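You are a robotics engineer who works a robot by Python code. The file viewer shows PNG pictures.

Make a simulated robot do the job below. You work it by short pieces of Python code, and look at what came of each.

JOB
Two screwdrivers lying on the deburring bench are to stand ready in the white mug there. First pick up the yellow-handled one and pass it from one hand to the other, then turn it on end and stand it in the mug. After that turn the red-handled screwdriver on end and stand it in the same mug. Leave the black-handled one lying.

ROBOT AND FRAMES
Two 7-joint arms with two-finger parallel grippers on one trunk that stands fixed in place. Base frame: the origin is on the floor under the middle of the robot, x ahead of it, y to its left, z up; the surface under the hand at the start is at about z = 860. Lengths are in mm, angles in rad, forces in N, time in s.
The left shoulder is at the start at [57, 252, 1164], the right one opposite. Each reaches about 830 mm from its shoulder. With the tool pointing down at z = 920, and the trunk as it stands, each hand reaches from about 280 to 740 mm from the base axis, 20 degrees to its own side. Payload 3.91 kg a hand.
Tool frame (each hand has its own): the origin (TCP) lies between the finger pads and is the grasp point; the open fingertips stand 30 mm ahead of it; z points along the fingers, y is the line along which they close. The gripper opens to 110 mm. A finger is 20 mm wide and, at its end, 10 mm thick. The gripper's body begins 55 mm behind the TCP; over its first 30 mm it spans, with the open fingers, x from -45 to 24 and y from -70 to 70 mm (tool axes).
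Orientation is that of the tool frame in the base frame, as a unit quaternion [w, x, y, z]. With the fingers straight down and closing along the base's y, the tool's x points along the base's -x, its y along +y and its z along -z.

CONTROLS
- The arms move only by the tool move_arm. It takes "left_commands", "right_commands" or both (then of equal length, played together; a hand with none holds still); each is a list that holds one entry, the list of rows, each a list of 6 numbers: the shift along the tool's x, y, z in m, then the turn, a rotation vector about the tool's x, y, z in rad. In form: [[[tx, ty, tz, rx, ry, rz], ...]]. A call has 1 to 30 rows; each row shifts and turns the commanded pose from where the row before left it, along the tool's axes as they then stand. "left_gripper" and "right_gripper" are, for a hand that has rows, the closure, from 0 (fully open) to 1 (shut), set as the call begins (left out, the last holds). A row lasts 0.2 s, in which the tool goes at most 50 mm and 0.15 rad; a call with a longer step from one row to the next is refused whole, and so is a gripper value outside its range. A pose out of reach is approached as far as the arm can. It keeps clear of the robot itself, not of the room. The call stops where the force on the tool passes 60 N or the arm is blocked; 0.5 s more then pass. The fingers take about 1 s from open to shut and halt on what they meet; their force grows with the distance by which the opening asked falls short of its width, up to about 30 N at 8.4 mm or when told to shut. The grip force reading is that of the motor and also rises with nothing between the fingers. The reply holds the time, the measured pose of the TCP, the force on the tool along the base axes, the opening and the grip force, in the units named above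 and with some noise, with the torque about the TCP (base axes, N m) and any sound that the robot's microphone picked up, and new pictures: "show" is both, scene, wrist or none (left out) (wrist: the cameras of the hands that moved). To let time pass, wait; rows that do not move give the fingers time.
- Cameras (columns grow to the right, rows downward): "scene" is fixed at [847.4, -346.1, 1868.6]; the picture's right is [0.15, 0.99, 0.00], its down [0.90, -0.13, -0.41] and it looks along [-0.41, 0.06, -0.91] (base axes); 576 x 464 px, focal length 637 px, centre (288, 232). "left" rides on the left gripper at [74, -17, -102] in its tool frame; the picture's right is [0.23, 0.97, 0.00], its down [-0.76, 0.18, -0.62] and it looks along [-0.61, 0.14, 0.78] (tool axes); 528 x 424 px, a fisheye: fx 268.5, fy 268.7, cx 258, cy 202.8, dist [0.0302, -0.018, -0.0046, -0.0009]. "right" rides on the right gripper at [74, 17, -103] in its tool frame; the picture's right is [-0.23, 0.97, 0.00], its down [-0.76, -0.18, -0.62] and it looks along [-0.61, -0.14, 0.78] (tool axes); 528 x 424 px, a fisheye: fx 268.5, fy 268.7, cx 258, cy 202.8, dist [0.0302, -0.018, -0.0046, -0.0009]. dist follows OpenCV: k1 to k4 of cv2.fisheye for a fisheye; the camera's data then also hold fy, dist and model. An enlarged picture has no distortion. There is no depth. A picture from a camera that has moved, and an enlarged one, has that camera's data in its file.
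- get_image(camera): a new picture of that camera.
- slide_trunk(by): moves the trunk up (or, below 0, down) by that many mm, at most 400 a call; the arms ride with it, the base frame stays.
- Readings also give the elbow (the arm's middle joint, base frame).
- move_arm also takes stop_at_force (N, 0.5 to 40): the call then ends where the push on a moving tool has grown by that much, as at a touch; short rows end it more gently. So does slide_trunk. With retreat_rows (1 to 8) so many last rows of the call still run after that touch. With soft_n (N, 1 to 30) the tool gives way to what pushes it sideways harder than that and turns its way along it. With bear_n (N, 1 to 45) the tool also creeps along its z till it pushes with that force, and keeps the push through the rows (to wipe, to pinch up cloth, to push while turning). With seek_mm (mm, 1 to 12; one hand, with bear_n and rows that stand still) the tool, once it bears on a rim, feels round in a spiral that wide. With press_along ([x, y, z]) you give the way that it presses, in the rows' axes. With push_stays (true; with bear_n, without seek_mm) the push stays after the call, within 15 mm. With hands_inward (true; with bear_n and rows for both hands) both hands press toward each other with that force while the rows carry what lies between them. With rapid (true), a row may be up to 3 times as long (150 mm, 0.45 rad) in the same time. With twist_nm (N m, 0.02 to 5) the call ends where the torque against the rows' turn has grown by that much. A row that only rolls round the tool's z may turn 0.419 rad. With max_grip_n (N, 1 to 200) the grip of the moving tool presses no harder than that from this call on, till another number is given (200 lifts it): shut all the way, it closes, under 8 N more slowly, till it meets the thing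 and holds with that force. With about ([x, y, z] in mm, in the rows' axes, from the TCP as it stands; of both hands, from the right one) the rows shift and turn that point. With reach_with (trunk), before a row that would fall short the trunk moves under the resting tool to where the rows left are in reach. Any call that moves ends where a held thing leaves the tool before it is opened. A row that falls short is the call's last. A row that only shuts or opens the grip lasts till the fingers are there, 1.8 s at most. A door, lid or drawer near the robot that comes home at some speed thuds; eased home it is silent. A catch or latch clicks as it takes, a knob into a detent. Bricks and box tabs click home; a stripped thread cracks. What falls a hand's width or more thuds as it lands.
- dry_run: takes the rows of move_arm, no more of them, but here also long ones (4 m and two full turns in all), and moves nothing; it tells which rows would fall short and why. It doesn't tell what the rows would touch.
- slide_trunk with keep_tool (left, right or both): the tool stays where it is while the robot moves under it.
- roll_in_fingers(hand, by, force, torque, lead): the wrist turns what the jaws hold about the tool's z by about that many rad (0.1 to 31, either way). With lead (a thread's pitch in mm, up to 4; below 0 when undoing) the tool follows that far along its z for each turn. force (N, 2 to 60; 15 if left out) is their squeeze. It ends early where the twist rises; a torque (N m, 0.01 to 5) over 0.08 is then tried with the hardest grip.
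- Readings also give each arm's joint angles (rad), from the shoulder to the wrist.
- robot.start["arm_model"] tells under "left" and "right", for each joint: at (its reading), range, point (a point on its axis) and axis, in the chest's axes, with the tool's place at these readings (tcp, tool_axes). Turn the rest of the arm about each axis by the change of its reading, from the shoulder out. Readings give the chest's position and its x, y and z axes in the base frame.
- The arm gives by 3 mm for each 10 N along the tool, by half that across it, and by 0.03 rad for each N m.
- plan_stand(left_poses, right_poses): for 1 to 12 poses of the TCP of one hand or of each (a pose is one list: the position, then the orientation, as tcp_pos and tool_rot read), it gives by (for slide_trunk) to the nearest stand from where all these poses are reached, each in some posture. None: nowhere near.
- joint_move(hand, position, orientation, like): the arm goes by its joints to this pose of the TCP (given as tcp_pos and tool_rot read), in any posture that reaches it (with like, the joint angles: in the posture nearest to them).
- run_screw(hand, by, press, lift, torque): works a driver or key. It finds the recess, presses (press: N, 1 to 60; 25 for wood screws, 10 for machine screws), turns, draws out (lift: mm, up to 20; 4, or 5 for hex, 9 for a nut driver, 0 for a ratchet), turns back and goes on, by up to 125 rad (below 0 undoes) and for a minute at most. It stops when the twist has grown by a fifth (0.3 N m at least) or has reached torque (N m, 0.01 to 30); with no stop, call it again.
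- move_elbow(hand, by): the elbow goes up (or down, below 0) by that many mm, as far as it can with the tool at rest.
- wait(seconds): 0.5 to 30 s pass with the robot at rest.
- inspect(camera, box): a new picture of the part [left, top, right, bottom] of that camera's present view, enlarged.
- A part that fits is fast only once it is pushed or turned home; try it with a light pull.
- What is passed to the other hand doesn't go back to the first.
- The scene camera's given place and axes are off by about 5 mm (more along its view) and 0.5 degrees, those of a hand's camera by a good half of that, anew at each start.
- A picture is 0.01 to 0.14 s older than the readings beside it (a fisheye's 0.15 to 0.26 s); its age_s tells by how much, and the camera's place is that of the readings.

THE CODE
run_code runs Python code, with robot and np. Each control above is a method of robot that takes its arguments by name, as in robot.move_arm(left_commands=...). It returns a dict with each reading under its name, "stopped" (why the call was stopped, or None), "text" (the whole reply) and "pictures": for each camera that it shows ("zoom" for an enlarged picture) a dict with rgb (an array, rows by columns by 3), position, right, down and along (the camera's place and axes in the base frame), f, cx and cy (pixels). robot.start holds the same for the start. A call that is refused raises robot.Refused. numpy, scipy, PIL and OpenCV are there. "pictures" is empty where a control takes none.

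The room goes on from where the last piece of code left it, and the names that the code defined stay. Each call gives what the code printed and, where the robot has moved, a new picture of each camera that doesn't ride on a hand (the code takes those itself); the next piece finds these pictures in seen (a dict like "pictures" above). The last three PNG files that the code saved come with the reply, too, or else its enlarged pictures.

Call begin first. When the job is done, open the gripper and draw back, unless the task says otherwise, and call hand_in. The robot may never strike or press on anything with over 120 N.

Request:
begin()

```text
The code runs in /workdir/runs/start0.
time_s: 0.0
left_tcp_pos: [432.6, -12.4, 1179.5]
left_tool_rot: [0.0, 0.0, 1.0, 0.0]
left_contact_force: [0.2, 1.2, -0.8]
left_moment: [0.02, 0.01, 0.0]
left_grip_width: 110.1
left_grip_force: 0.1
left_joint angles: [2.515, 0.182, -1.6, 1.536, -1.058, 1.651, -1.772]
left_elbow: [345.9, 282.5, 1330.9]
right_tcp_pos: [323.8, -435.8, 1191.8]
right_tool_rot: [0.001, 0.0, 1.0, -0.001]
right_contact_force: [0.0, -0.5, 0.2]
right_moment: [0.0, -0.01, 0.0]
right_grip_width: 109.9
right_grip_force: 0.1
right_joint angles: [0.661, 1.939, 0.227, 2.026, -1.023, 1.812, -2.621]
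right_elbow: [56.3, -559.9, 1292.5]
trunk travel left (down, up): [-425.0, 89.0]
chest position: [37.8, 0.0, 1171.1]
chest axes: [[0.913, -0.0004, -0.4079], [0.0004, 1.0, 0.0], [0.4079, -0.0002, 0.913]]
at 0 s; pictures: scene
```

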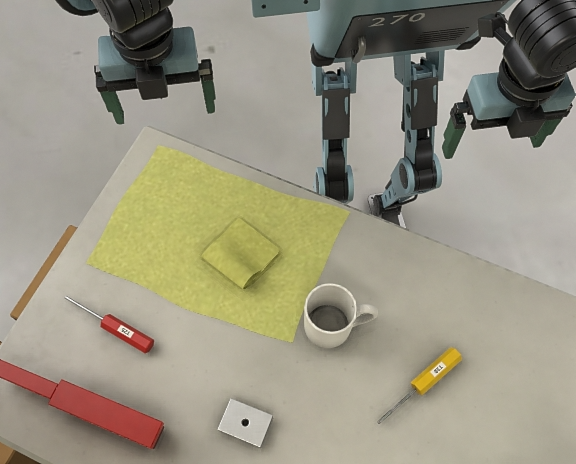

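```python
import json
from PIL import Image
print(robot.start.keys())
for k,v in robot.start.items():
    if k not in('pictures','text'): print(k, v)
for c,p in robot.start['pictures'].items():
    print(c,{k:v for k,v in p.items() if k!='rgb'})
for c in ['left','right']:
    r=robot.get_image(camera=c)
    p=r['pictures'][c]
    print(c,{k:v for k,v in p.items() if k!='rgb'})
    Image.fromarray(p['rgb']).save(f'{c}.png')
```

```text
dict_keys(['stopped', 'text', 'time_s', 'left_tcp_pos', 'left_tool_rot', 'left_contact_force', 'left_moment', 'left_grip_width', 'left_grip_force', 'left_joint angles', 'left_elbow', 'right_tcp_pos', 'right_tool_rot', 'right_contact_force', 'right_moment', 'right_grip_width', 'right_grip_force', 'right_joint angles', 'right_elbow', 'trunk travel left (down, up)', 'chest position', 'chest axes', 'pictures', 'arm_model'])
stopped None
time_s 0.0
left_tcp_pos [432.6, -12.4, 1179.5]
left_tool_rot [0.0, 0.0, 1.0, 0.0]
left_contact_force [0.2, 1.2, -0.8]
left_moment [0.02, 0.01, 0.0]
left_grip_width 110.1
left_grip_force 0.1
left_joint angles [2.515, 0.182, -1.6, 1.536, -1.058, 1.651, -1.772]
left_elbow [345.9, 282.5, 1330.9]
right_tcp_pos [323.8, -435.8, 1191.8]
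right_tool_rot [0.001, 0.0, 1.0, -0.001]
right_contact_force [0.0, -0.5, 0.2]
right_moment [0.0, -0.01, 0.0]
right_grip_width 109.9
right_grip_force 0.1
right_joint angles [0.661, 1.939, 0.227, 2.026, -1.023, 1.812, -2.621]
right_elbow [56.3, -559.9, 1292.5]
trunk travel left (down, up) [-425.0, 89.0]
chest position [37.8, 0.0, 1171.1]
chest axes [[0.913, -0.0004, -0.4079], [0.0004, 1.0, 0.0], [0.4079, -0.0002, 0.913]]
arm_model {'left': {'at': [2.51432, 0.18064, -1.60029, 1.53606, -1.05819, 1.65143, -1.77151], 'range': [[-1.15192, 2.96706], [-0.40143, 2.56563], [-2.56563, 2.56563], [0.03491, 2.51327], [-2.86234, 2.86234], [-2.00713, 2.00713], [-3.00197, 3.00197]], 'point': [[20.0, 182.0, 0.0], [20.0, 252.0, 0.0], [77.6, 269.9, 79.5], [216.0, 282.3, 268.9], [247.9, 192.7, 308.0], [279.1, -11.2, 340.5], [301.5, -11.3, 290.3]], 'axis': [[0.0, -1.0, 0.0], [-0.8096, 0.0, 0.5869], [-0.5774, -0.1797, -0.7964], [0.8062, 0.029, -0.591], [-0.1493, 0.9764, -0.1558], [0.8943, 0.2005, 0.3999], [-0.4084, 0.0008, 0.9128]], 'slides': [False, False, False, False, False, False, False], 'tcp': [356.7, -11.4, 167.1], 'tool_axes': [[-0.9128, -0.0012, -0.4084], [-0.0008, 1.0, -0.0012], [0.4084, -0.0008, -0.9128]]}, 'right': {'at': [0.66131, 1.93854, 0.22777, 2.0258, -1.02311, 1.81165, -2.62079], 'range': [[-1.15192, 2.96706], [-0.40143, 2.56563], [-2.56563, 2.56563], [0.03491, 2.51327], [-2.86234, 2.86234], [-2.00713, 2.00713], [-3.00197, 3.00197]], 'point': [[20.0, -182.0, 0.0], [20.0, -252.0, 0.0], [-2.0, -345.2, 28.3], [-34.3, -560.1, 117.4], [34.2, -536.7, 190.3], [174.5, -435.8, 307.8], [196.9, -435.8, 257.6]], 'axis': [[0.0, -1.0, 0.0], [-0.7892, 0.0, -0.6141], [-0.2208, -0.9331, 0.2837], [-0.7364, 0.3502, 0.5788], [0.6714, 0.483, 0.5621], [-0.454, 0.8675, -0.2031], [0.4087, 0.0002, -0.9127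]], 'slides': [False, False, False, False, False, False, False], 'tcp': [252.1, -435.8, 134.3], 'tool_axes': [[-0.9127, 0.0002, -0.4087], [0.0001, 1.0, 0.0003], [0.4087, 0.0002, -0.9127]]}}
scene {'position': array([ 847.4, -346.1, 1868.6]), 'right': array([0.1462, 0.9893, 0.    ]), 'down': array([ 0.9002, -0.1331, -0.4146]), 'along': array([-0.4101,  0.0606, -0.91  ]), 'f': 637.4, 'cx': 288.0, 'cy': 232.0, 'age_s': 0.032}
right {'position': array([ 250.2, -418.4, 1294.7]), 'right': array([2.292e-01, 9.734e-01, 1.000e-04]), 'down': array([ 0.7612, -0.1793,  0.6232]), 'along': array([ 0.6067, -0.1428, -0.7821]), 'f': 268.5, 'cx': 258.0, 'cy': 202.8, 'fy': 268.7, 'dist': array([ 0.0302, -0.018 , -0.0046, -0.0009]), 'model': 'fisheye', 'age_s': 0.185}
left {'position': array([ 358.1,  -30.4, 1281.7]), 'right': array([-0.2262,  0.9741,  0.0012]), 'down': array([0.7627, 0.1763, 0.6222]), 'along': array([ 0.6059,  0.1417, -0.7828]), 'f': 268.5, 'cx': 258.0, 'cy': 202.8, 'fy': 268.7, 'dist': array([ 0.0302, -0.018 , -0.0046, -0.0009]), 'model': 'fisheye', 'age_s': 0.225}
left {'position': array([ 358.1,  -30.4, 1281.7]), 'right': array([-0.2262,  0.9741,  0.0012]), 'down': array([0.7627, 0.1763, 0.6222]), 'along': array([ 0.6059,  0.1417, -0.7828]), 'f': 268.5, 'cx': 258.0, 'cy': 202.8, 'fy': 268.7, 'dist': array([ 0.0302, -0.018 , -0.0046, -0.0009]), 'model': 'fisheye', 'age_s': 0.225}
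right {'position': array([ 250.2, -418.4, 1294.7]), 'right': array([2.292e-01, 9.734e-01, 1.000e-04]), 'down': array([ 0.7612, -0.1793,  0.6232]), 'along': array([ 0.6067, -0.1428, -0.7821]), 'f': 268.5, 'cx': 258.0, 'cy': 202.8, 'fy': 268.7, 'dist': array([ 0.0302, -0.018 , -0.0046, -0.0009]), 'model': 'fisheye', 'age_s': 0.185}
at 0 s; pictures: left.png, right.png
```

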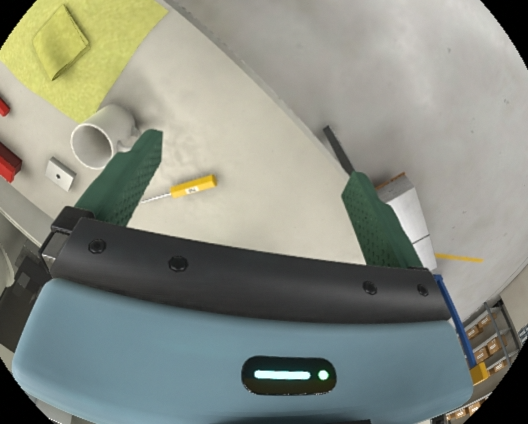

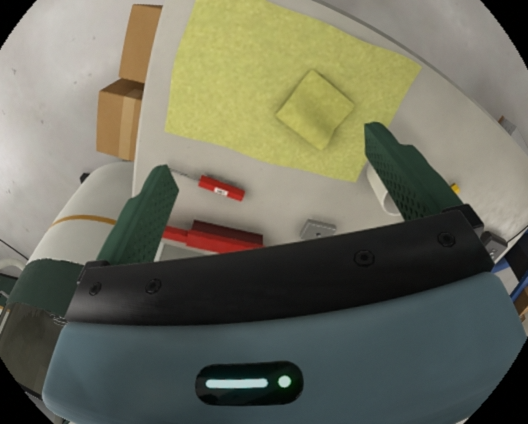

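```python
import cv2
from scipy.spatial.transform import Rotation as Rot
np.set_printoptions(precision=3,suppress=True,linewidth=150)
def q2R(q): return Rot.from_quat([q[1],q[2],q[3],q[0]]).as_matrix()
def R2q(R):
    x,y,z,w=Rot.from_matrix(R).as_quat(); return [float(w),float(x),float(y),float(z)]
def ray(p,u,v):
    if p.get('model')=='fisheye':
        K=np.array([[p['f'],0,p['cx']],[0,p['fy'],p['cy']],[0,0,1.]])
        xd=(u-p['cx'])/p['f']; yd=(v-p['cy'])/p['fy']
        thd=np.hypot(xd,yd); th=thd; k=p['dist']
        for _ in range(20):
            th=thd/(1+k[0]*th**2+k[1]*th**4+k[2]*th**6+k[3]*th**8)
        s=np.sin(th)/max(thd,1e-9)
        d=np.array(p['right'])*xd*s+np.array(p['down'])*yd*s+np.array(p['along'])*np.cos(th)
    else:
        d=np.array(p['right'])*(u-p['cx'])/p['f']+np.array(p['down'])*(v-p['cy'])/p.get('fy',p['f'])+np.array(p['along'])
    return np.array(p['position'],float),d/np.linalg.norm(d)
def onz(p,u,v,z):
    o,d=ray(p,u,v); return o+d*(z-o[2])/d[2]
def proj(p,X):
    d=np.array(X,float)-p['position']
    x,y,z=d@p['right'],d@p['down'],d@p['along']
    if p.get('model')=='fisheye':
        r=np.hypot(x,y); th=np.arctan2(r,z);k=p['dist']
        thd=th*(1+k[0]*th**2+k[1]*th**4+k[2]*th**6+k[3]*th**8)
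        return np.array([p['cx']+p['f']*thd*x/r,p['cy']+p['fy']*thd*y/r])
    return np.array([p['cx']+p['f']*x/z,p['cy']+p.get('fy',p['f'])*y/z])
def tri(*rays):
    A=np.zeros((3,3));b=np.zeros(3)
    for o,d in rays:
        M=np.eye(3)-np.outer(d,d);A+=M;b+=M@o
    X=np.linalg.solve(A,b)
    return X,[round(float(np.linalg.norm(np.cross(X-o,d))),1) for o,d in rays]
def save(p,n): Image.fromarray(p['rgb']).save(n)
Z={}
def zoom(cam,box,name):
    r=robot.inspect(camera=cam,box=box); p=r['pictures']['zoom']; Z[name]=p; save(p,name+'.png'); print(name,p['rgb'].shape,p['f'],p['cx'],p['cy']); return p
zoom('scene',[290,270,400,360],'s_mug')
zoom('scene',[360,330,480,435],'s_yel')
zoom('scene',[55,275,175,375],'s_red')
```

```text
s_mug (464, 576, 3) 3286.2 -5.9 -195.9
s_yel (464, 576, 3) 2816.8 -295.3 -433.1
s_red (464, 576, 3) 2957.6 1090.7 -199.5
at 0 s; pictures: s_mug.png, s_yel.png, s_red.png
```

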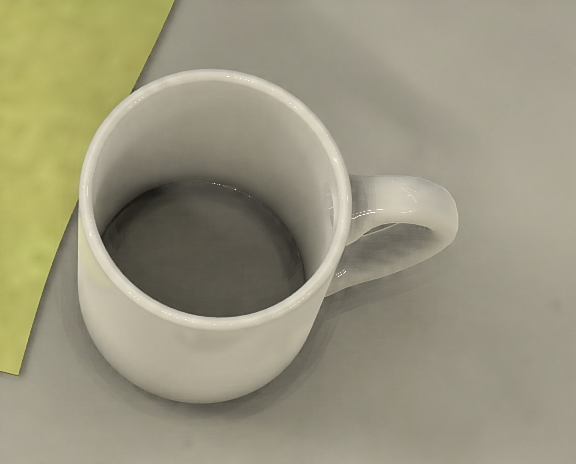

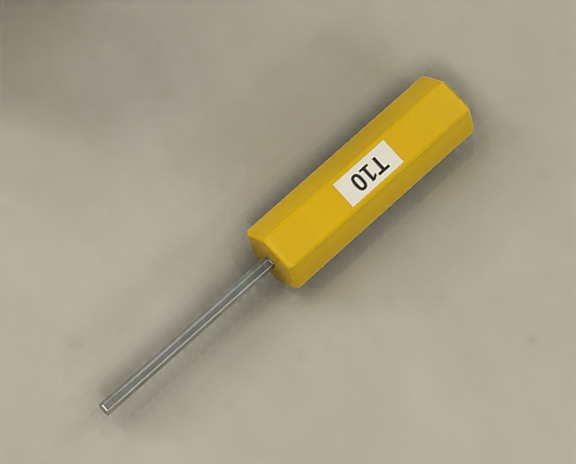

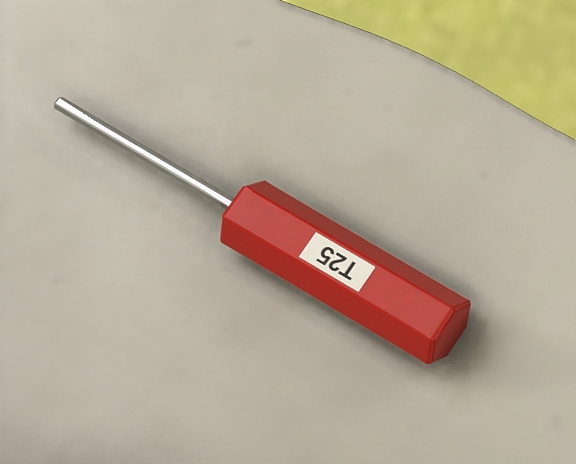

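```python
for n,pts in {'s_yel':[(104,409),(270,263),(448,103)],'s_red':[(58,103),(232,205),(455,332)],'s_mug':[(215,198),(80,200),(352,200),(215,70),(215,328),(203,403)]}.items():
    for uv in pts: print(n,uv,onz(Z[n],*uv,872), onz(Z[n],*uv,950))
zoom('left',[125,150,235,225],'l_yel')
zoom('left',[55,85,165,185],'l_mug')
zoom('right',[160,150,260,220],'r_red')
```

```text
s_yel (104, 409) [ 731.489 -190.869  872.   ] [ 740.561 -203.018  950.   ]
s_yel (270, 263) [ 691.581 -123.395  872.   ] [ 703.777 -140.825  950.   ]
s_yel (448, 103) [645.65  -47.469 872.   ] [661.441 -70.842 950.   ]
s_red (58, 103) [ 461.196 -658.394  872.   ] [ 491.423 -633.952  950.   ]
s_red (232, 205) [ 507.782 -598.506  872.   ] [ 534.362 -578.751  950.   ]
s_red (455, 332) [ 564.211 -524.218  872.   ] [ 586.375 -510.278  950.   ]
s_mug (215, 198) [ 543.787 -230.679  872.   ] [ 567.55  -239.712  950.   ]
s_mug (80, 200) [ 538.201 -272.986  872.   ] [ 562.4   -278.709  950.   ]
s_mug (352, 200) [ 550.764 -187.975  872.   ] [ 573.98  -200.351  950.   ]
s_mug (215, 70) [ 501.556 -223.227  872.   ] [ 528.624 -232.844  950.   ]
s_mug (215, 328) [ 585.248 -237.994  872.   ] [ 605.766 -246.455  950.   ]
s_mug (203, 403) [ 608.    -245.757  872.   ] [ 626.737 -253.61   950.   ]
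l_yel (528, 528, 3) 1153.8 627.2 336.7
l_mug (528, 528, 3) 805.7 817.8 528.7
r_red (528, 528, 3) 1343.5 517.5 358.3
at 0 s; pictures: l_yel.png, l_mug.png, r_red.png
```

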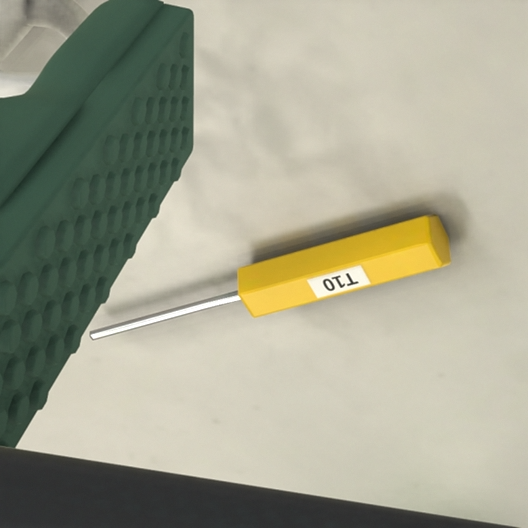

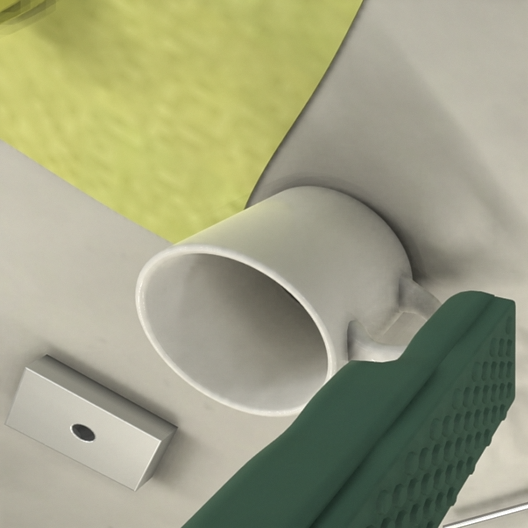

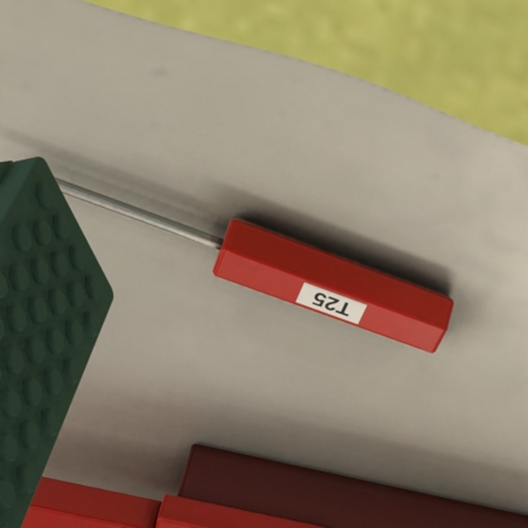

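```python
print('yel tip',tri(ray(Z['s_yel'],104,409),ray(Z['l_yel'],91,336)))
print('yel label',tri(ray(Z['s_yel'],368,174),ray(Z['l_yel'],339,282)))
print('yel back',tri(ray(Z['s_yel'],450,104),ray(Z['l_yel'],440,241)))
print('red label',tri(ray(Z['s_red'],337,262),ray(Z['r_red'],331,303)))
print('red neck',tri(ray(Z['s_red'],232,205),ray(Z['r_red'],220,243)))
from scipy.optimize import least_squares
rimS=[(80,200),(215,69),(352,205),(215,328),(120,107),(310,105),(122,291),(312,290)]
rimL=[(136,292),(190,245),(150,258),(270,272),(318,318),(335,365),(290,414),(230,404),(165,355)]
def res(x):
    r=[]
    for p,pts in((Z['s_mug'],rimS),(Z['l_mug'],rimL)):
        for uv in pts:
            X=onz(p,*uv,x[2]); r.append(np.hypot(X[0]-x[0],X[1]-x[1])-x[3])
    return r
s=least_squares(res,[567,-240,950,40]);print(s.x,np.array(s.fun))
```

```text
yel tip (array([ 730.777, -192.04 ,  871.492]), [1.4, 1.4])
yel label (array([667.638, -84.449, 880.262]), [0.3, 0.3])
yel back (array([645.286, -45.705, 868.011]), [0.0, 0.0])
red label (array([ 534.172, -561.359,  872.814]), [1.6, 1.6])
red neck (array([ 504.731, -598.822,  861.243]), [2.4, 2.4])
[ 566.295 -241.278  952.112   39.441] [-1.716 -1.296  2.036  0.949 -2.822  1.05  -0.185  1.486  2.092  1.865  2.741 -0.635 -1.346 -1.402 -1.132 -1.034 -0.652]
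at 0 s; pictures: none, as the robot has not moved
```

```python
ST=dict(robot.start)
def upd(r):
    for k,v in r.items():
        if k not in('pictures',): ST[k]=v
    return r
def pose(h): return np.array(ST[h+'_tcp_pos'],float), q2R(ST[h+'_tool_rot'])
def mkrows(p0,R0,p1,R1,step=40,astep=0.12,n=None):
    p0=np.array(p0,float);p1=np.array(p1,float)
    rv=Rot.from_matrix(R0.T@R1).as_rotvec()
    if n is None: n=max(1,int(np.ceil(np.linalg.norm(p1-p0)/step)),int(np.ceil(np.linalg.norm(rv)/astep)))
    rows=[];R=R0
    for i in range(n):
        t=R.T@(p1-p0)/n/1000
        rows.append([float(x) for x in (*t,*(rv/n))])
        R=R@Rot.from_rotvec(rv/n).as_matrix()
    return rows
def rep(r,hs=('left','right')):
    print('t',r.get('time_s'),'stopped:',r.get('stopped'))
    for h in hs:
        if h+'_tcp_pos' in r:
            R=q2R(r[h+'_tool_rot'])
            print(' ',h,r[h+'_tcp_pos'],'x',R[:,0],'z',R[:,2],'F',r[h+'_contact_force'],'w',r[h+'_grip_width'],'gf',r[h+'_grip_force'],'\n     q',r[h+'_joint angles'],'elb',r[h+'_elbow'])
def go(h,p,R=None,step=40,astep=0.12,grip=None,quiet=False,hold=0,**kw):
    p0,R0=pose(h)
    if R is None: R=R0
    rows=mkrows(p0,R0,p,R,step,astep)+[[0.]*6]*hold
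    for i in range(0,len(rows),30):
        a={h+'_commands':[rows[i:i+30]]}
        if grip is not None: a[h+'_gripper']=grip
        r=upd(robot.move_arm(**a,**kw))
        if r['stopped']: break
    if not quiet: rep(r,(h,))
    return r
def dry(h,wps):
    p0,R0=pose(h);rows=[]
    for p,R in wps:
        rows+=mkrows(p0,R0,p,R,n=1);p0,R0=np.array(p,float),R
    r=robot.dry_run(**{h+'_commands':[rows]}); print(r['text']); return r
def pic(c,name=None):
    p=robot.get_image(camera=c)['pictures'][c]; Z[name or c]=p; save(p,(name or c)+'.png'); return p
def frame(x,z):
    z=np.array(z,float);z/=np.linalg.norm(z);x=np.array(x,float);x=x-z*(x@z);x/=np.linalg.norm(x)
    return np.column_stack([x,np.cross(z,x),z])
RD=frame([-1,0,0],[0,0,-1])
AM=robot.start['arm_model']
def fk(h,q,all=False):
    m=AM[h];R=np.eye(3);t=np.zeros(3);pts=[]
    for i in range(7):
        a=np.array(m['axis'][i]);a/=np.linalg.norm(a);pt=np.array(m['point'][i])
        pts.append(R@pt+t)
        Ri=Rot.from_rotvec(a*(q[i]-m['at'][i])).as_matrix()
        t=t+R@(pt-Ri@pt);R=R@Ri
    C=np.array(ST['chest axes']).T;c=np.array(ST['chest position'])
    P=C@(R@np.array(m['tcp'])+t)+c; RR=C@R@np.array(m['tool_axes']).T
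    if all: return P,RR,[C@x+c for x in pts]
    return P,RR
for h in('left','right'):
    P,R,pts=fk(h,ST[h+'_joint angles'],True);print(h,P,R,np.array(pts))
r=go('left',[450,250,1180],RD)
print(r['text'])
pic('left');
```

```text
left [ 431.881  -11.26  1178.693] [[-1.    -0.001  0.001]
 [-0.001  1.    -0.002]
 [-0.001 -0.002 -1.   ]] [[  56.133  181.992 1162.942]
 [  56.161  251.992 1162.942]
 [ 141.13   269.987 1212.076]
 [ 344.653  282.612 1328.682]
 [ 389.771  193.062 1351.487]
 [ 431.641  -10.795 1368.659]
 [ 431.65   -10.972 1313.69 ]]
right [ 322.437 -435.998 1190.65 ] [[-1.     0.001 -0.001]
 [ 0.001  1.    -0.   ]
 [ 0.001 -0.    -1.   ]] [[  55.987 -182.008 1162.942]
 [  55.959 -252.008 1162.942]
 [  47.38  -345.188 1197.798]
 [  54.164 -560.06  1292.396]
 [ 146.497 -536.703 1330.9  ]
 [ 322.636 -435.897 1380.709]
 [ 322.531 -435.926 1325.739]]
t 1.9 stopped: None
  left [449.9, 250.6, 1180.7] x [-1.  0. -0.] z [ 0.    -0.004 -1.   ] F [-1.0, 0.4, 0.2] w 110.1 gf 0.0 
     q [2.515, 0.855, -1.625, 1.805, -1.148, 1.815, -2.149] elb [266.0, 481.9, 1283.0]
time_s: 1.9
left_tcp_pos: [449.9, 250.6, 1180.7]
left_tool_rot: [0.0, 0.0, 1.0, -0.002]
left_contact_force: [-1.0, 0.4, 0.2]
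left_moment: [0.01, 0.04, 0.02]
left_grip_width: 110.1
left_grip_force: 0.0
left_joint angles: [2.515, 0.855, -1.625, 1.805, -1.148, 1.815, -2.149]
left_elbow: [266.0, 481.9, 1283.0]
right_tcp_pos: [323.9, -435.6, 1191.8]
right_tool_rot: [0.0, 0.0, 1.0, -0.001]
right_contact_force: [0.5, -0.5, 0.8]
right_moment: [-0.01, 0.02, 0.0]
right_grip_width: 109.9
right_grip_force: 0.0
right_joint angles: [0.661, 1.937, 0.227, 2.026, -1.025, 1.812, -2.62]
right_elbow: [56.3, -559.9, 1292.5]
left joints allow a turn about the tool's z of: [0.873, -5.236]
trunk travel left (down, up): [-425.0, 89.0]
chest position: [37.7, 0.1, 1171.5]
chest axes: [[0.9133, 0.0, -0.4073], [-0.0001, 1.0, -0.0001], [0.4073, 0.0001, 0.9133]]
at 2 s; pictures: scene, left.png
```

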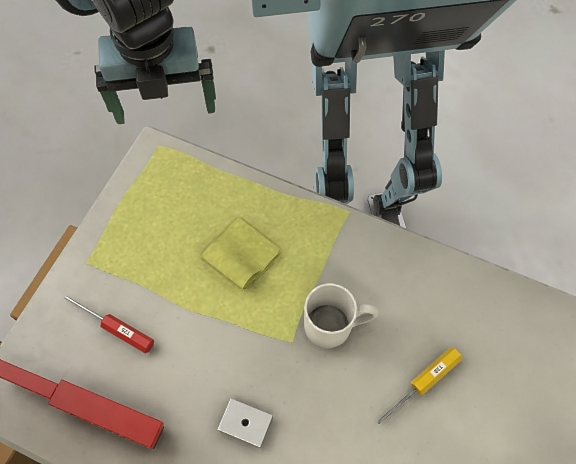

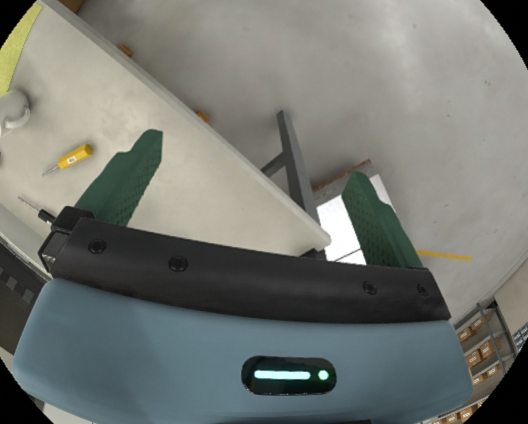

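```python
print('black',onz(Z['left'],19,196,872),onz(Z['left'],47,216,872))
print('yellow',onz(Z['left'],43,175,872),onz(Z['left'],90,149,872))
def ik(h,p,R,q0=None,w=0.02):
    rg=np.array(AM[h]['range'])
    if q0 is None: q0=np.array(ST[h+'_joint angles'])
    q0=np.clip(q0,rg[:,0]+0.05,rg[:,1]-0.05)
    def f(q):
        P,RR=fk(h,q)
        return np.r_[(P-p)/100,Rot.from_matrix(RR@R.T).as_rotvec()*3,w*(q-q0)]
    s=least_squares(f,q0,bounds=(rg[:,0]+0.03,rg[:,1]-0.03))
    return s.x,np.linalg.norm(s.fun[:3])*100,np.linalg.norm(s.fun[3:6])/3
dy=np.array([731-645.3,-192+45.7,0]);dy/=np.linalg.norm(dy)
butt=np.array([645.3,-45.7,871])
G=butt+dy*72
for a in (0,15,30):
    ar=np.radians(a)
    z=np.array([0,0,-1.])*np.cos(ar)-dy*np.sin(ar)
    R=frame(-dy,z)
    print(a,ik('right',G-18*z,R))
    print(robot.plan_stand(right_poses=[list(map(float,G-18*z))+R2q(R)])['text'])
for a in (0,15,30):
    ar=np.radians(a)
    z=np.array([0,0,-1.])*np.cos(ar)+dy*np.sin(ar)
    R=frame(-dy,z)
    print('L',a,ik('left',G-18*z,R))
    print(robot.plan_stand(left_poses=[list(map(float,G-18*z))+R2q(R)])['text'])
```

```text
black [ 817.852 -305.174  872.   ] [ 864.807 -215.607  872.   ]
yellow [ 729.958 -184.934  872.   ] [641.817 -37.123 872.   ]
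0 (array([-1.122,  2.536,  1.329,  1.459, -1.545,  1.13 , -1.248]), np.float64(115.86417125315027), np.float64(0.22179456323920085))
by: None
15 (array([-1.122,  2.536,  1.302,  1.355, -1.246,  1.076, -1.426]), np.float64(111.3873381411578), np.float64(0.21061899618659177))
by: None
30 (array([-1.122,  2.536,  1.249,  1.259, -0.923,  1.062, -1.62 ]), np.float64(112.98259593075026), np.float64(0.21500666679662686))
by: None
L 0 (array([ 1.956, -0.196, -1.859,  0.822, -1.571,  1.204, -2.972]), np.float64(82.54866903367197), np.float64(0.26521536544685204))
by: None
L 15 (array([ 1.96 , -0.118, -1.89 ,  0.91 , -1.571,  0.959, -2.972]), np.float64(57.01478655889215), np.float64(0.20488177116427309))
by: None
L 30 (array([ 1.957, -0.036, -1.943,  0.998, -1.571,  0.675, -2.972]), np.float64(37.30041193097567), np.float64(0.14933545523021916))
by: -200.0
at 2 s; pictures: scene
```

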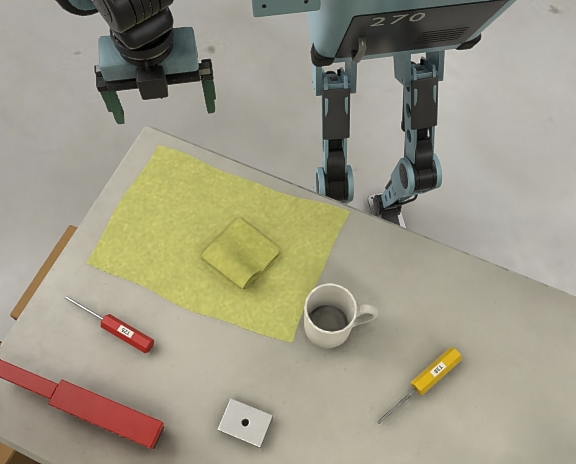

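```python
rng=np.random.default_rng(0)
def ikm(h,p,R,n=12):
    rg=np.array(AM[h]['range']);out=[]
    for i in range(n):
        q0=rng.uniform(rg[:,0]+.2,rg[:,1]-.2)
        q,e,ea=ik(h,p,R,q0,w=0.002)
        out.append((e+ea*300,q,e,ea))
    out.sort(key=lambda t:t[0]);return out
import time
for h in('right','left'):
  for s in (25,45,68):
    for a in (-30,-15,0,15,30,45):
      for sg in (-1,1):
        ar=np.radians(a)
        z=np.array([0,0,-1.])*np.cos(ar)+dy*np.sin(ar)
        R=frame(sg*dy,z); P=butt+dy*s-15*z
        W=P-190*z; sh=np.array([56,252 if h=='left' else -252,1163])
        if (h=='right' and a>15) or (h=='left' and a<15): continue
        print(h,s,a,sg,round(np.linalg.norm(W-sh)),robot.plan_stand(**{h+'_poses':[list(map(float,P))+R2q(R)]})['text'])
```

```text
right 25 -30 -1 671 by: None
right 25 -30 1 671 by: None
right 25 -15 -1 651 by: None
right 25 -15 1 651 by: None
right 25 0 -1 636 by: -200.0
right 25 0 1 636 by: -200.0
right 25 15 -1 627 by: -200.0
right 25 15 1 627 by: -200.0
right 45 -30 -1 678 by: None
right 45 -30 1 678 by: None
right 45 -15 -1 657 by: None
right 45 -15 1 657 by: None
right 45 0 -1 640 by: -200.0
right 45 0 1 640 by: -200.0
right 45 15 -1 630 by: -200.0
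right 45 15 1 630 by: -200.0
right 68 -30 -1 688 by: None
right 68 -30 1 688 by: None
right 68 -15 -1 665 by: None
right 68 -15 1 665 by: None
right 68 0 -1 647 by: None
right 68 0 1 647 by: None
right 68 15 -1 634 by: -200.0
right 68 15 1 634 by: -200.0
left 25 15 -1 644 by: -200.0
left 25 15 1 644 by: -200.0
left 25 30 -1 607 by: -200.0
left 25 30 1 607 by: -200.0
left 25 45 -1 582 by: -200.0
left 25 45 1 582 by: -200.0
left 45 15 -1 660 by: None
left 45 15 1 660 by: None
left 45 30 -1 623 by: -200.0
left 45 30 1 623 by: -200.0
left 45 45 -1 597 by: -200.0
left 45 45 1 597 by: -200.0
left 68 15 -1 679 by: None
left 68 15 1 679 by: None
left 68 30 -1 642 by: -200.0
left 68 30 1 642 by: -200.0
left 68 45 -1 615 by: -300.0
left 68 45 1 615 by: -300.0
at 2 s; pictures: scene
```

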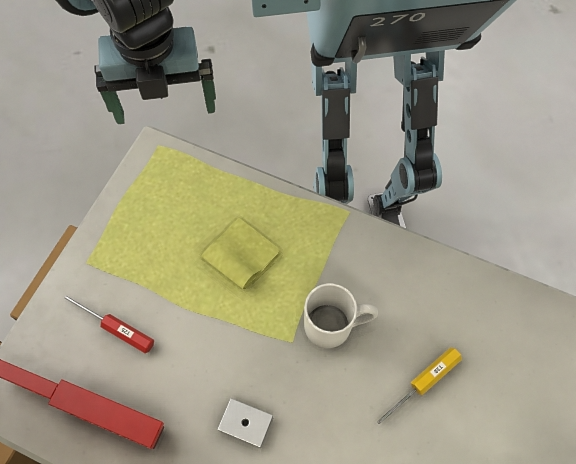

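```python
q=np.array(ST['left_joint angles'])
for e in (0.04,0.2,0.4,0.6,0.8,1.0,1.2,1.5,2.0,2.5):
    q[3]=e;P,R,pts=fk('left',q,True);print(e,np.linalg.norm(pts[5]-pts[1]))
for h,s,a in (('left',25,45),('left',68,30),('right',68,15),('right',68,0)):
    ar=np.radians(a)
    z=np.array([0,0,-1.])*np.cos(ar)+dy*np.sin(ar)
    for sg in(-1,1):
        R=frame(sg*dy,z); P=butt+dy*s-15*z
        print(h,s,a,sg)
        for o in ikm(h,P,R,8)[:3]: print('   ',o[1],round(o[2],1),round(o[3],3))
ar=np.radians(45);z=np.array([0,0,-1.])*np.cos(ar)+dy*np.sin(ar)
dry('left',[(butt+dy*25-15*z,frame(-dy,z))]);
```

```text
0.04 640.9939470793466
0.2 642.7258826905797
0.4 639.1202700807506
0.6 629.1396907980371
0.8 612.88425945149
1.0 590.5171305940185
1.2 562.2629963616217
1.5 509.4810188681191
2.0 396.8993301188678
2.5 259.9398715296329
left 25 45 -1
    [ 1.175 -0.371 -0.037  1.063 -2.824  1.303  2.321] 0.0 0.0
    [ 2.157 -0.065 -2.536  1.063  0.245  0.237  1.905] 0.0 0.0
    [ 1.98   0.145 -2.06   1.208 -1.571  0.314 -2.972] 14.5 0.069
left 25 45 1
    [ 1.798  0.163 -1.725  1.063 -1.491  0.542 -0.22 ] 0.0 0.0
    [ 1.833  0.156 -1.794  1.063 -1.421  0.504 -0.228] 0.0 0.0
    [ 1.76  -0.348  2.536  0.065  1.242  0.87  -1.096] 48.3 0.079
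left 68 30 -1
    [ 1.919 -0.354 -2.536  0.292 -0.329  0.832  2.462] 0.0 0.0
    [ 1.665 -0.357 -0.584  0.289  0.738 -1.084 -0.617] 0.0 0.0
    [ 1.656 -0.371 -0.469  0.289  0.627 -1.095 -0.633] 0.0 0.0
left 68 30 1
    [ 1.657 -0.371 -0.471  0.287 -2.512  1.095 -0.633] 0.0 0.0
    [ 1.789 -0.293 -1.549  0.287 -1.431  0.948 -0.56 ] 0.0 0.0
    [ 1.659 -0.371 -0.479  0.283  0.638 -1.092  2.509] 0.0 0.0
right 68 15 -1
    [ 1.667 -0.125 -0.866  0.513  0.51  -1.603  1.531] 0.0 0.0
    [ 1.582 -0.371  0.212  0.509  2.55   1.59  -1.891] 0.0 0.0
    [ 1.576 -0.338  0.075  0.512 -0.457 -1.61   1.281] 0.0 0.0
right 68 15 1
    [ 1.865 -0.066 -1.693  0.511 -1.797  1.425  1.664] 0.0 0.0
    [ 1.582 -0.371  0.211  0.511  2.551  1.591  1.25 ] 0.0 0.0
    [ 1.58  -0.371  0.209  0.513 -0.59  -1.592 -1.892] 0.0 0.0
right 68 0 -1
    [ 1.762 -0.206 -0.277  0.188  0.224 -1.524  1.295] 2.8 0.006
    [ 1.819 -0.146 -1.213  0.188  1.164 -1.467  1.363] 2.8 0.006
    [ 1.871 -0.142 -1.792  0.187  1.749 -1.411  1.37 ] 2.8 0.006
right 68 0 1
    [ 1.82  -0.145 -1.229  0.187 -1.961  1.466  1.364] 2.9 0.006
    [ 1.897 -0.308  2.098  0.187  1.038  1.379  1.189] 2.9 0.006
    [ 1.828 -0.317  1.319  0.187  1.797  1.45   1.178] 2.9 0.006
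left hand would fall short: row 1 (row 1: joint 7 at its end (1 is at the shoulder); short by 46.0 mm and 0.122 rad; another posture of the arm reaches the last pose; with reach_with the robot looks for a place from which the rows are in reach)
at 2 s; pictures: scene
```

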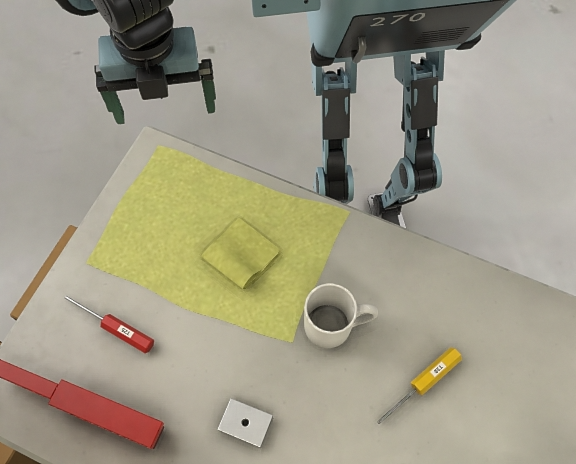

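```python
def tiltframe(d,a):
    ar=np.radians(a);z=np.array([0,0,-1.])*np.cos(ar)+d*np.sin(ar)
    return frame(d,z)
RL=tiltframe(dy,45)
Gy=butt+dy*62
Pg=Gy-24*RL[:,2]
Rmid=frame(dy,[0,0,-1])
dry('left',[([520,150,1150],Rmid),(Pg+[0,0,130],RL),(Pg,RL)]);
```

```text
every row is in reach
at 2 s; pictures: scene
```

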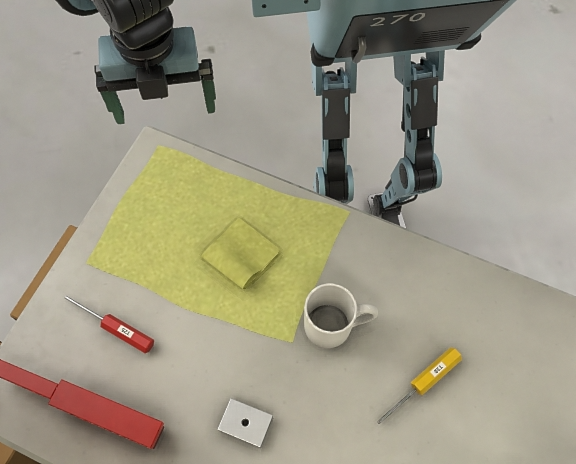

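```python
go('left',[520,150,1150],Rmid)
go('left',Pg+[0,0,130],RL,grip=0.4,hold=2)
pic('left','L1');
```

```text
t 6.0 stopped: None
  left [519.9, 151.4, 1147.6] x [ 0.51  -0.86   0.001] z [ 0.006  0.003 -1.   ] F [0.6, 0.4, 0.4] w 110.1 gf 0.1 
     q [2.566, 0.494, -1.899, 1.525, -1.073, 1.569, -0.089] elb [319.9, 383.8, 1327.4]
t 8.5 stopped: None
  left [667.2, -86.8, 1017.6] x [ 0.357 -0.613  0.705] z [ 0.353 -0.611 -0.709] F [0.2, -0.6, 0.6] w 66.2 gf 0.1 
     q [2.094, 0.099, -1.77, 1.038, -1.25, 0.682, -0.201] elb [390.8, 255.3, 1183.7]
at 8 s; pictures: scene, L1.png
```

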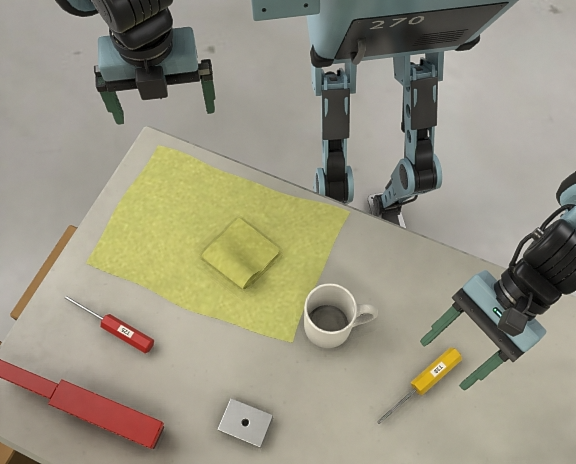

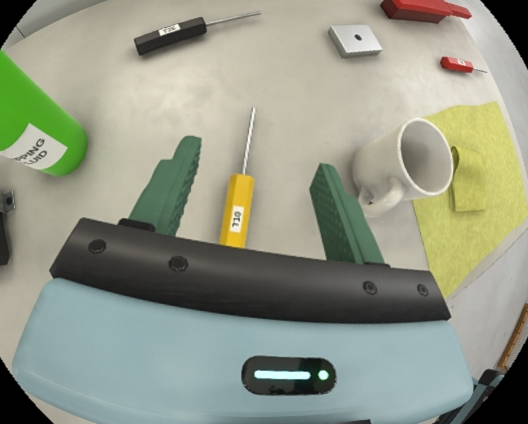

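```python
p=Z['L1']
for uv in [(87,145),(60,176),(75,122),(45,150)]: print('bottle',onz(p,*uv,860))
print('black',onz(p,137,47,872),onz(p,260,13,872))
print('thing',onz(p,5,200,870),onz(p,5,260,870))
zoom('left',[165,95,325,255],'L1y');
zoom('left',[340,100,470,230],'L1m');
```

```text
bottle [846.617 -35.291 860.   ]
bottle [849.463  13.269 860.   ]
bottle [882.653 -44.067 860.   ]
bottle [892.12    6.511 860.   ]
black [ 888.84  -160.222  872.   ] [ 813.521 -307.383  872.   ]
thing [894.235  88.437 870.   ] [847.167 144.013 870.   ]
L1y (528, 528, 3) 815.2 309.3 359.8
L1m (528, 528, 3) 706.1 -223.0 400.5
at 8 s; pictures: L1y.png, L1m.png
```

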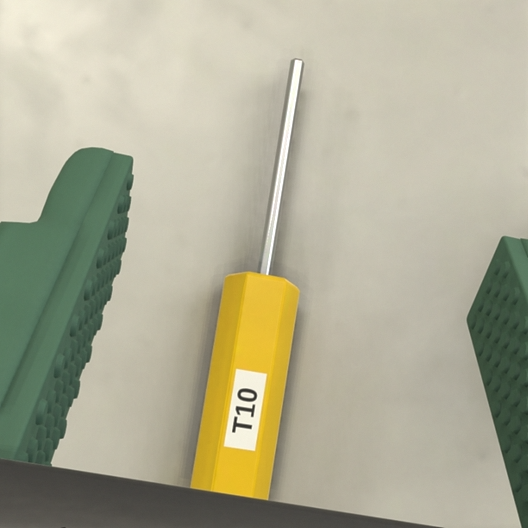

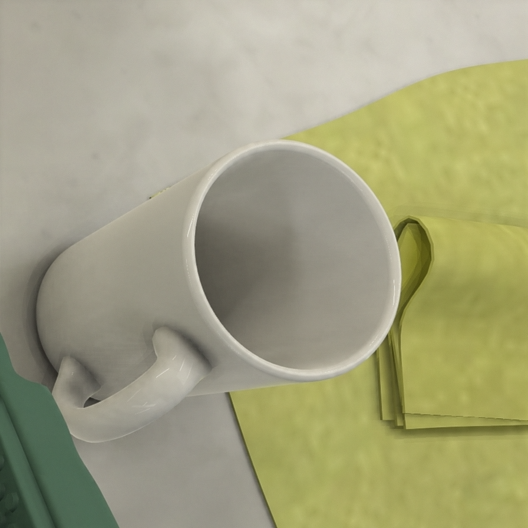

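```python
A=ray(Z['L1y'],297,61)
print('tip',tri(A,ray(Z['l_yel'],91,336)),tri(A,ray(Z['s_yel'],104,409)),tri(A,ray(Z['l_yel'],91,336),ray(Z['s_yel'],104,409)))
A=ray(Z['L1y'],245.5,409.5)
print('label',tri(A,ray(Z['l_yel'],339,282)),tri(A,ray(Z['s_yel'],368,174)),tri(A,ray(Z['l_yel'],339,282),ray(Z['s_yel'],368,174)))
for uv in [(224,277),(299,290),(191,487),(270,498)]: print(uv,onz(Z['L1y'],*uv,870))
for uv in [(246,272),(284,279)]: print(uv,onz(Z['L1y'],*uv,881))
rimL1=[(275,140),(183,240),(401,270),(305,381),(215,165),(350,172),(205,318),(375,345),(250,366)]
def fitrim(sets,x0=[567,-240,950,40]):
    def res(x):
        r=[]
        for p,pts in sets:
            for uv in pts:
                X=onz(p,*uv,x[2]); r.append(np.hypot(X[0]-x[0],X[1]-x[1])-x[3])
        return r
    s=least_squares(res,x0);print(s.x,np.array(s.fun).round(1));return s.x
fitrim([(Z['L1m'],rimL1),(Z['l_mug'],rimL)])
fitrim([(Z['L1m'],rimL1),(Z['s_mug'],rimS)])
fitrim([(Z['L1m'],rimL1),(Z['s_mug'],rimS),(Z['l_mug'],rimL)]);
```

```text
tip (array([ 724.143, -188.535,  876.64 ]), [2.5, 2.5]) (array([ 728.337, -190.666,  863.844]), [2.4, 2.4]) (array([ 728.689, -191.016,  870.299]), [4.1, 2.8, 2.6])
label (array([661.268, -82.689, 888.321]), [0.9, 0.9]) (array([663.097, -82.216, 869.273]), [2.8, 2.8]) (array([664.868, -83.685, 881.966]), [4.1, 1.3, 3.2])
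(224, 277) [ 694.746 -112.933  870.   ]
(299, 290) [ 672.576 -126.358  870.   ]
(191, 487) [658.012 -52.277 870.   ]
(270, 498) [635.394 -65.824 870.   ]
(246, 272) [ 689.55  -116.836  881.   ]
(284, 279) [ 678.671 -123.288  881.   ]
[ 562.92  -238.918  954.605   39.109] [-2.   1.  -0.1  1.7 -0.8 -3.3  1.5 -0.   2.3  2.3  0.4  2.1 -2.5 -2.8 -1.9  0.3  1.   0.9]
[ 564.627 -238.761  953.018   39.343] [-2.6 -2.   3.1  2.3 -3.1 -1.5 -0.7  2.5  1.4  0.8 -3.6  0.1  3.3 -2.7 -2.2  3.1  1.7]
[ 564.573 -239.804  953.327   39.352] [-3.5 -1.   2.1  3.1 -3.1 -2.9  0.5  2.3  2.5 -0.2 -3.6  1.1  3.3 -3.4 -1.4  2.4  2.3  2.4  1.1  2.5 -1.9 -2.5 -2.  -0.5  0.   0.3]
at 8 s; pictures: none, as the robot has not moved
```

```python
dy=np.array([0.515,-0.857,0]);dy/=np.linalg.norm(dy)
RL=tiltframe(dy,45)
Gy=np.array([672,-97,871.])
Pg=Gy-26*RL[:,2]
go('left',Pg+[0,0,45],RL,step=25,hold=2)
pic('left','L2');
zoom('left',[165,75,355,265],'L2y');
```

```text
t 9.8 stopped: None
  left [659.1, -81.1, 935.6] x [ 0.368 -0.607  0.704] z [ 0.363 -0.604 -0.71 ] F [0.2, -0.1, -0.6] w 66.2 gf 0.1 
     q [1.974, 0.101, -1.838, 1.052, -1.335, 0.548, -0.168] elb [393.0, 256.9, 1143.4]
L2y (528, 528, 3) 663.7 257.8 360.2
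at 10 s; pictures: scene, L2.png, L2y.png
```

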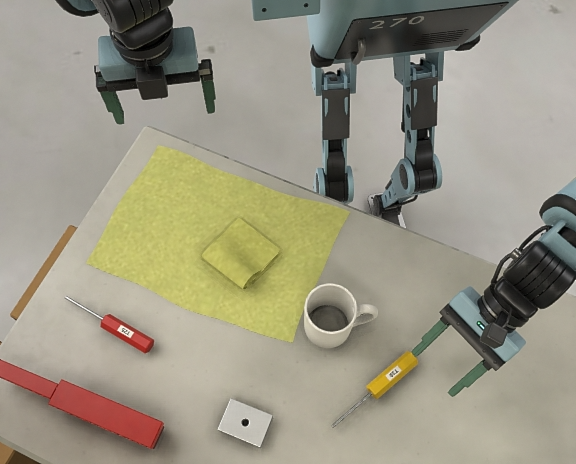

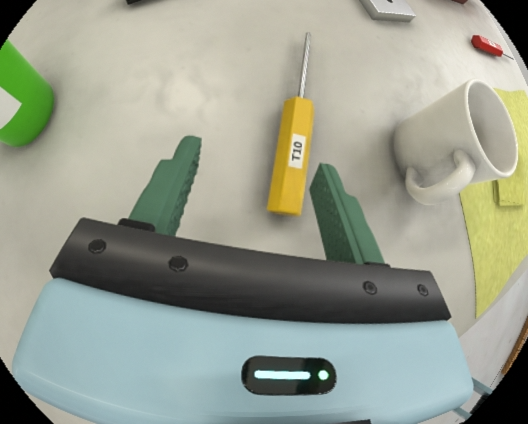

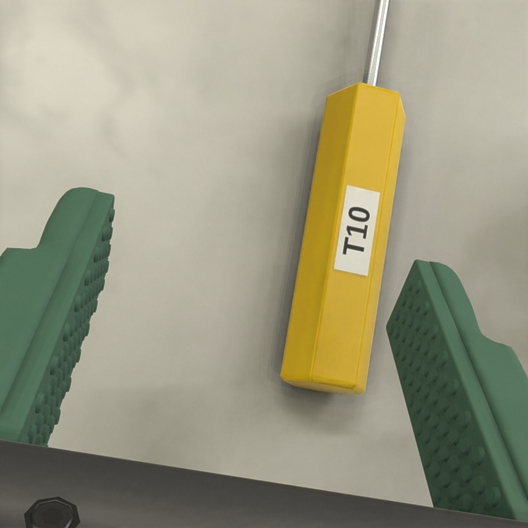

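```python
print(ST['text'])
r=upd(robot.wait(seconds=1.0));print(r['text'])
zoom('scene',[315,335,435,440],'s_yel2');
zoom('left',[195,20,400,225],'L3y');
```

```text
time_s: 9.8
left_tcp_pos: [659.1, -81.1, 935.6]
left_tool_rot: [0.188, 0.805, -0.454, 0.331]
left_contact_force: [0.2, -0.1, -0.6]
left_mean force: [-0.3, -0.19, -0.26]
left_moment: [-0.02, 0.02, -0.02]
left_grip_width: 66.2
left_grip_force: 0.1
left_joint angles: [1.974, 0.101, -1.838, 1.052, -1.335, 0.548, -0.168]
left_elbow: [393.0, 256.9, 1143.4]
right_tcp_pos: [323.7, -435.8, 1191.9]
right_tool_rot: [0.001, 0.0, 1.0, -0.001]
right_contact_force: [-0.2, 0.6, -0.2]
right_mean force: [-0.28, 0.4, 0.23]
right_moment: [0.05, 0.01, 0.01]
right_grip_width: 109.9
right_grip_force: 0.0
right_joint angles: [0.675, 1.946, 0.236, 2.018, -1.012, 1.822, -2.623]
right_elbow: [56.4, -559.2, 1288.9]
left joints allow a turn about the tool's z of: [2.793, -4.014]
trunk travel left (down, up): [-420.0, 94.0]
chest position: [40.2, 0.4, 1166.8]
chest axes: [[0.9088, 0.0, -0.4173], [0.0, 1.0, 0.0], [0.4173, 0.0, 0.9088]]
time_s: 11.2
left_tcp_pos: [659.2, -81.3, 936.0]
left_tool_rot: [0.188, 0.805, -0.454, 0.331]
left_contact_force: [0.2, 0.3, 0.0]
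left_mean force: [0.07, -0.23, 0.0]
left_moment: [0.0, 0.01, -0.03]
left_grip_width: 66.2
left_grip_force: 0.0
left_joint angles: [1.976, 0.101, -1.838, 1.052, -1.335, 0.548, -0.166]
left_elbow: [392.1, 254.4, 1140.8]
right_tcp_pos: [323.8, -435.8, 1191.8]
right_tool_rot: [0.001, 0.0, 1.0, -0.001]
right_contact_force: [-0.6, 0.6, 0.4]
right_mean force: [-0.01, 0.08, -0.14]
right_moment: [-0.01, -0.01, 0.0]
right_grip_width: 109.9
right_grip_force: 0.0
right_joint angles: [0.675, 1.946, 0.236, 2.018, -1.012, 1.822, -2.623]
right_elbow: [56.4, -559.2, 1288.9]
trunk travel left (down, up): [-420.0, 94.0]
chest position: [40.3, 0.4, 1166.7]
chest axes: [[0.9087, 0.0, -0.4174], [0.0, 1.0, 0.0], [0.4174, 0.0, 0.9087]]
s_yel2 (464, 576, 3) 2816.8 -96.5 -455.2
L3y (528, 528, 3) 530.8 152.0 479.5
at 11 s; pictures: scene, s_yel2.png, L3y.png
```

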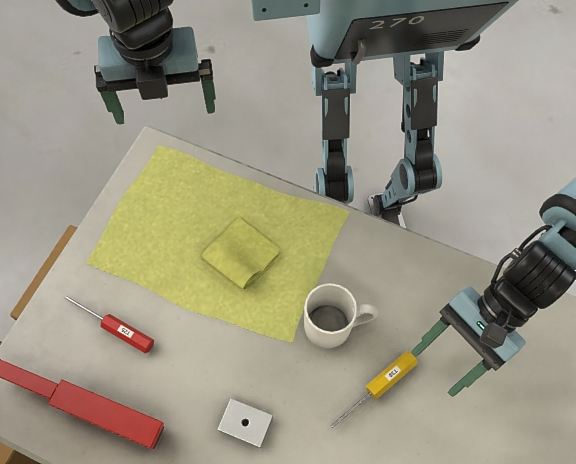

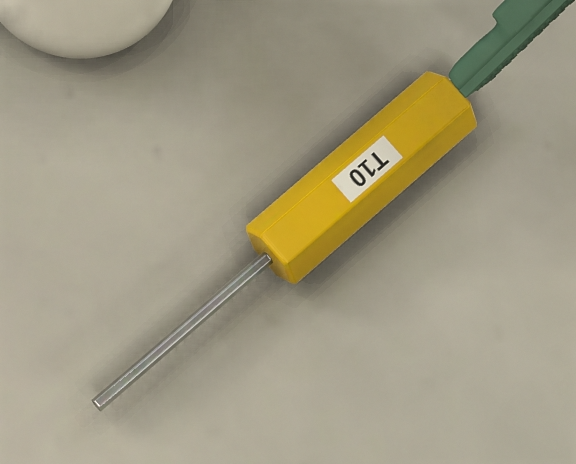

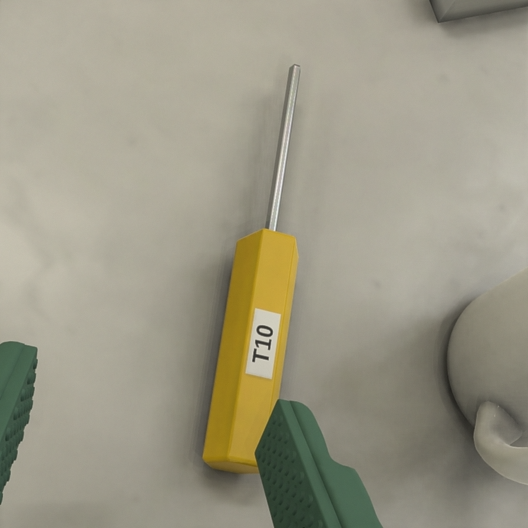

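```python
P=Z['L3y']
for z in (868,871,874):
    print(z,'tip',onz(P,295,67,z),'neck',onz(P,272,229,z),'butt',onz(P,203,461,z), 'label',onz(P,263,343,z+11))
print(tri(ray(P,295,67),ray(Z['s_yel2'],97,404)))
print(tri(ray(P,263,343),ray(Z['s_yel2'],367,169)))
print('scene',onz(Z['s_yel2'],97,404,871),onz(Z['s_yel2'],268,258,871),onz(Z['s_yel2'],367,169,882))
print('mug handle',tri(ray(Z['s_mug'],452,215),ray(Z['L1m'],100,432)))
robot.wait(seconds=1.0)
zoom('left',[195,20,400,225],'L4y');
```

```text
868 tip [ 718.612 -260.98   868.   ] neck [ 680.94  -198.557  868.   ] butt [ 642.427 -108.058  868.   ] label [ 654.657 -153.557  879.   ]
871 tip [ 717.759 -257.748  871.   ] neck [ 680.68  -196.306  871.   ] butt [ 642.772 -107.231  871.   ] label [ 654.82 -151.92  882.  ]
874 tip [ 716.906 -254.515  874.   ] neck [ 680.42  -194.056  874.   ] butt [ 643.118 -106.404  874.   ] label [ 654.982 -150.283  885.   ]
(array([ 722.579, -262.12 ,  865.549]), [3.6, 3.6])
(array([ 658.423, -154.478,  875.431]), [4.0, 4.0])
scene [ 726.633 -261.437  871.   ] [ 686.939 -193.835  871.   ] [ 663.685 -155.163  882.   ]
mug handle (array([ 570.134, -165.664,  921.838]), [4.4, 4.4])
L4y (528, 528, 3) 530.8 152.0 479.5
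at 12 s; pictures: scene, L4y.png
```

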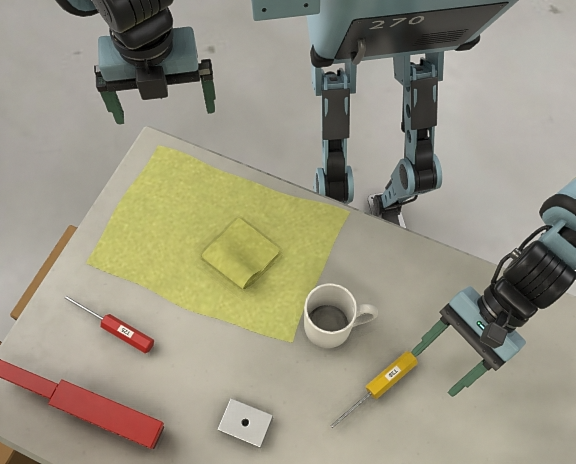

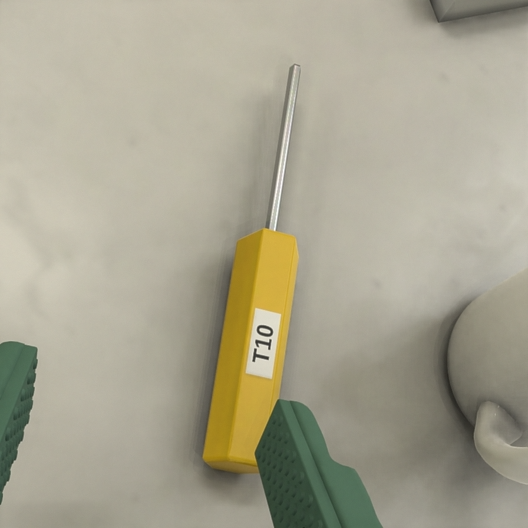

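```python
p0,R0=pose('left')
P=Z['L2y']
def intool(P,uv,p0,R0,ax,val):
    o,d=ray(P,*uv);o=R0.T@(o-p0);d=R0.T@d
    return o+d*(val-o[ax])/d[ax]
print('cam in tool',R0.T@(P['position']-p0))
for uv in [(115,194),(416,260),(387,327)]:
    print(uv,intool(P,uv,p0,R0,2,30),intool(P,uv,p0,R0,1,33.1*np.sign(uv[0]-250)))
for uv in [(435,508),(500,500)]:
    print(uv,intool(P,uv,p0,R0,1,33.1))
tipY=np.array([717.8,-257.7,871]);dy=np.array([0.515,-0.857,0]);dy/=np.linalg.norm(dy)
buttY=tipY-167.6*dy
RL=tiltframe(dy,40)
Gy=buttY+20*dy
Pg=Gy-26*RL[:,2]
print(Gy,Pg)
dry('left',[(Pg+[0,0,45],RL),(Pg,RL)]);
```

```text
cam in tool [  72.372  -17.709 -100.671]
(115, 194) [  7.75 -33.13  30.  ] [  7.875 -33.1    29.747]
(416, 260) [ 7.072 34.281 30.   ] [ 8.556 33.1   27.032]
(387, 327) [-11.929  34.298  30.   ] [-9.987 33.1   26.99 ]
(435, 508) [ -9.977  33.1   -26.741]
(500, 500) [  7.355  33.1   -38.941]
[ 641.774 -131.186  871.   ] [ 633.165 -116.861  890.917]
every row is in reach
at 12 s; pictures: scene
```

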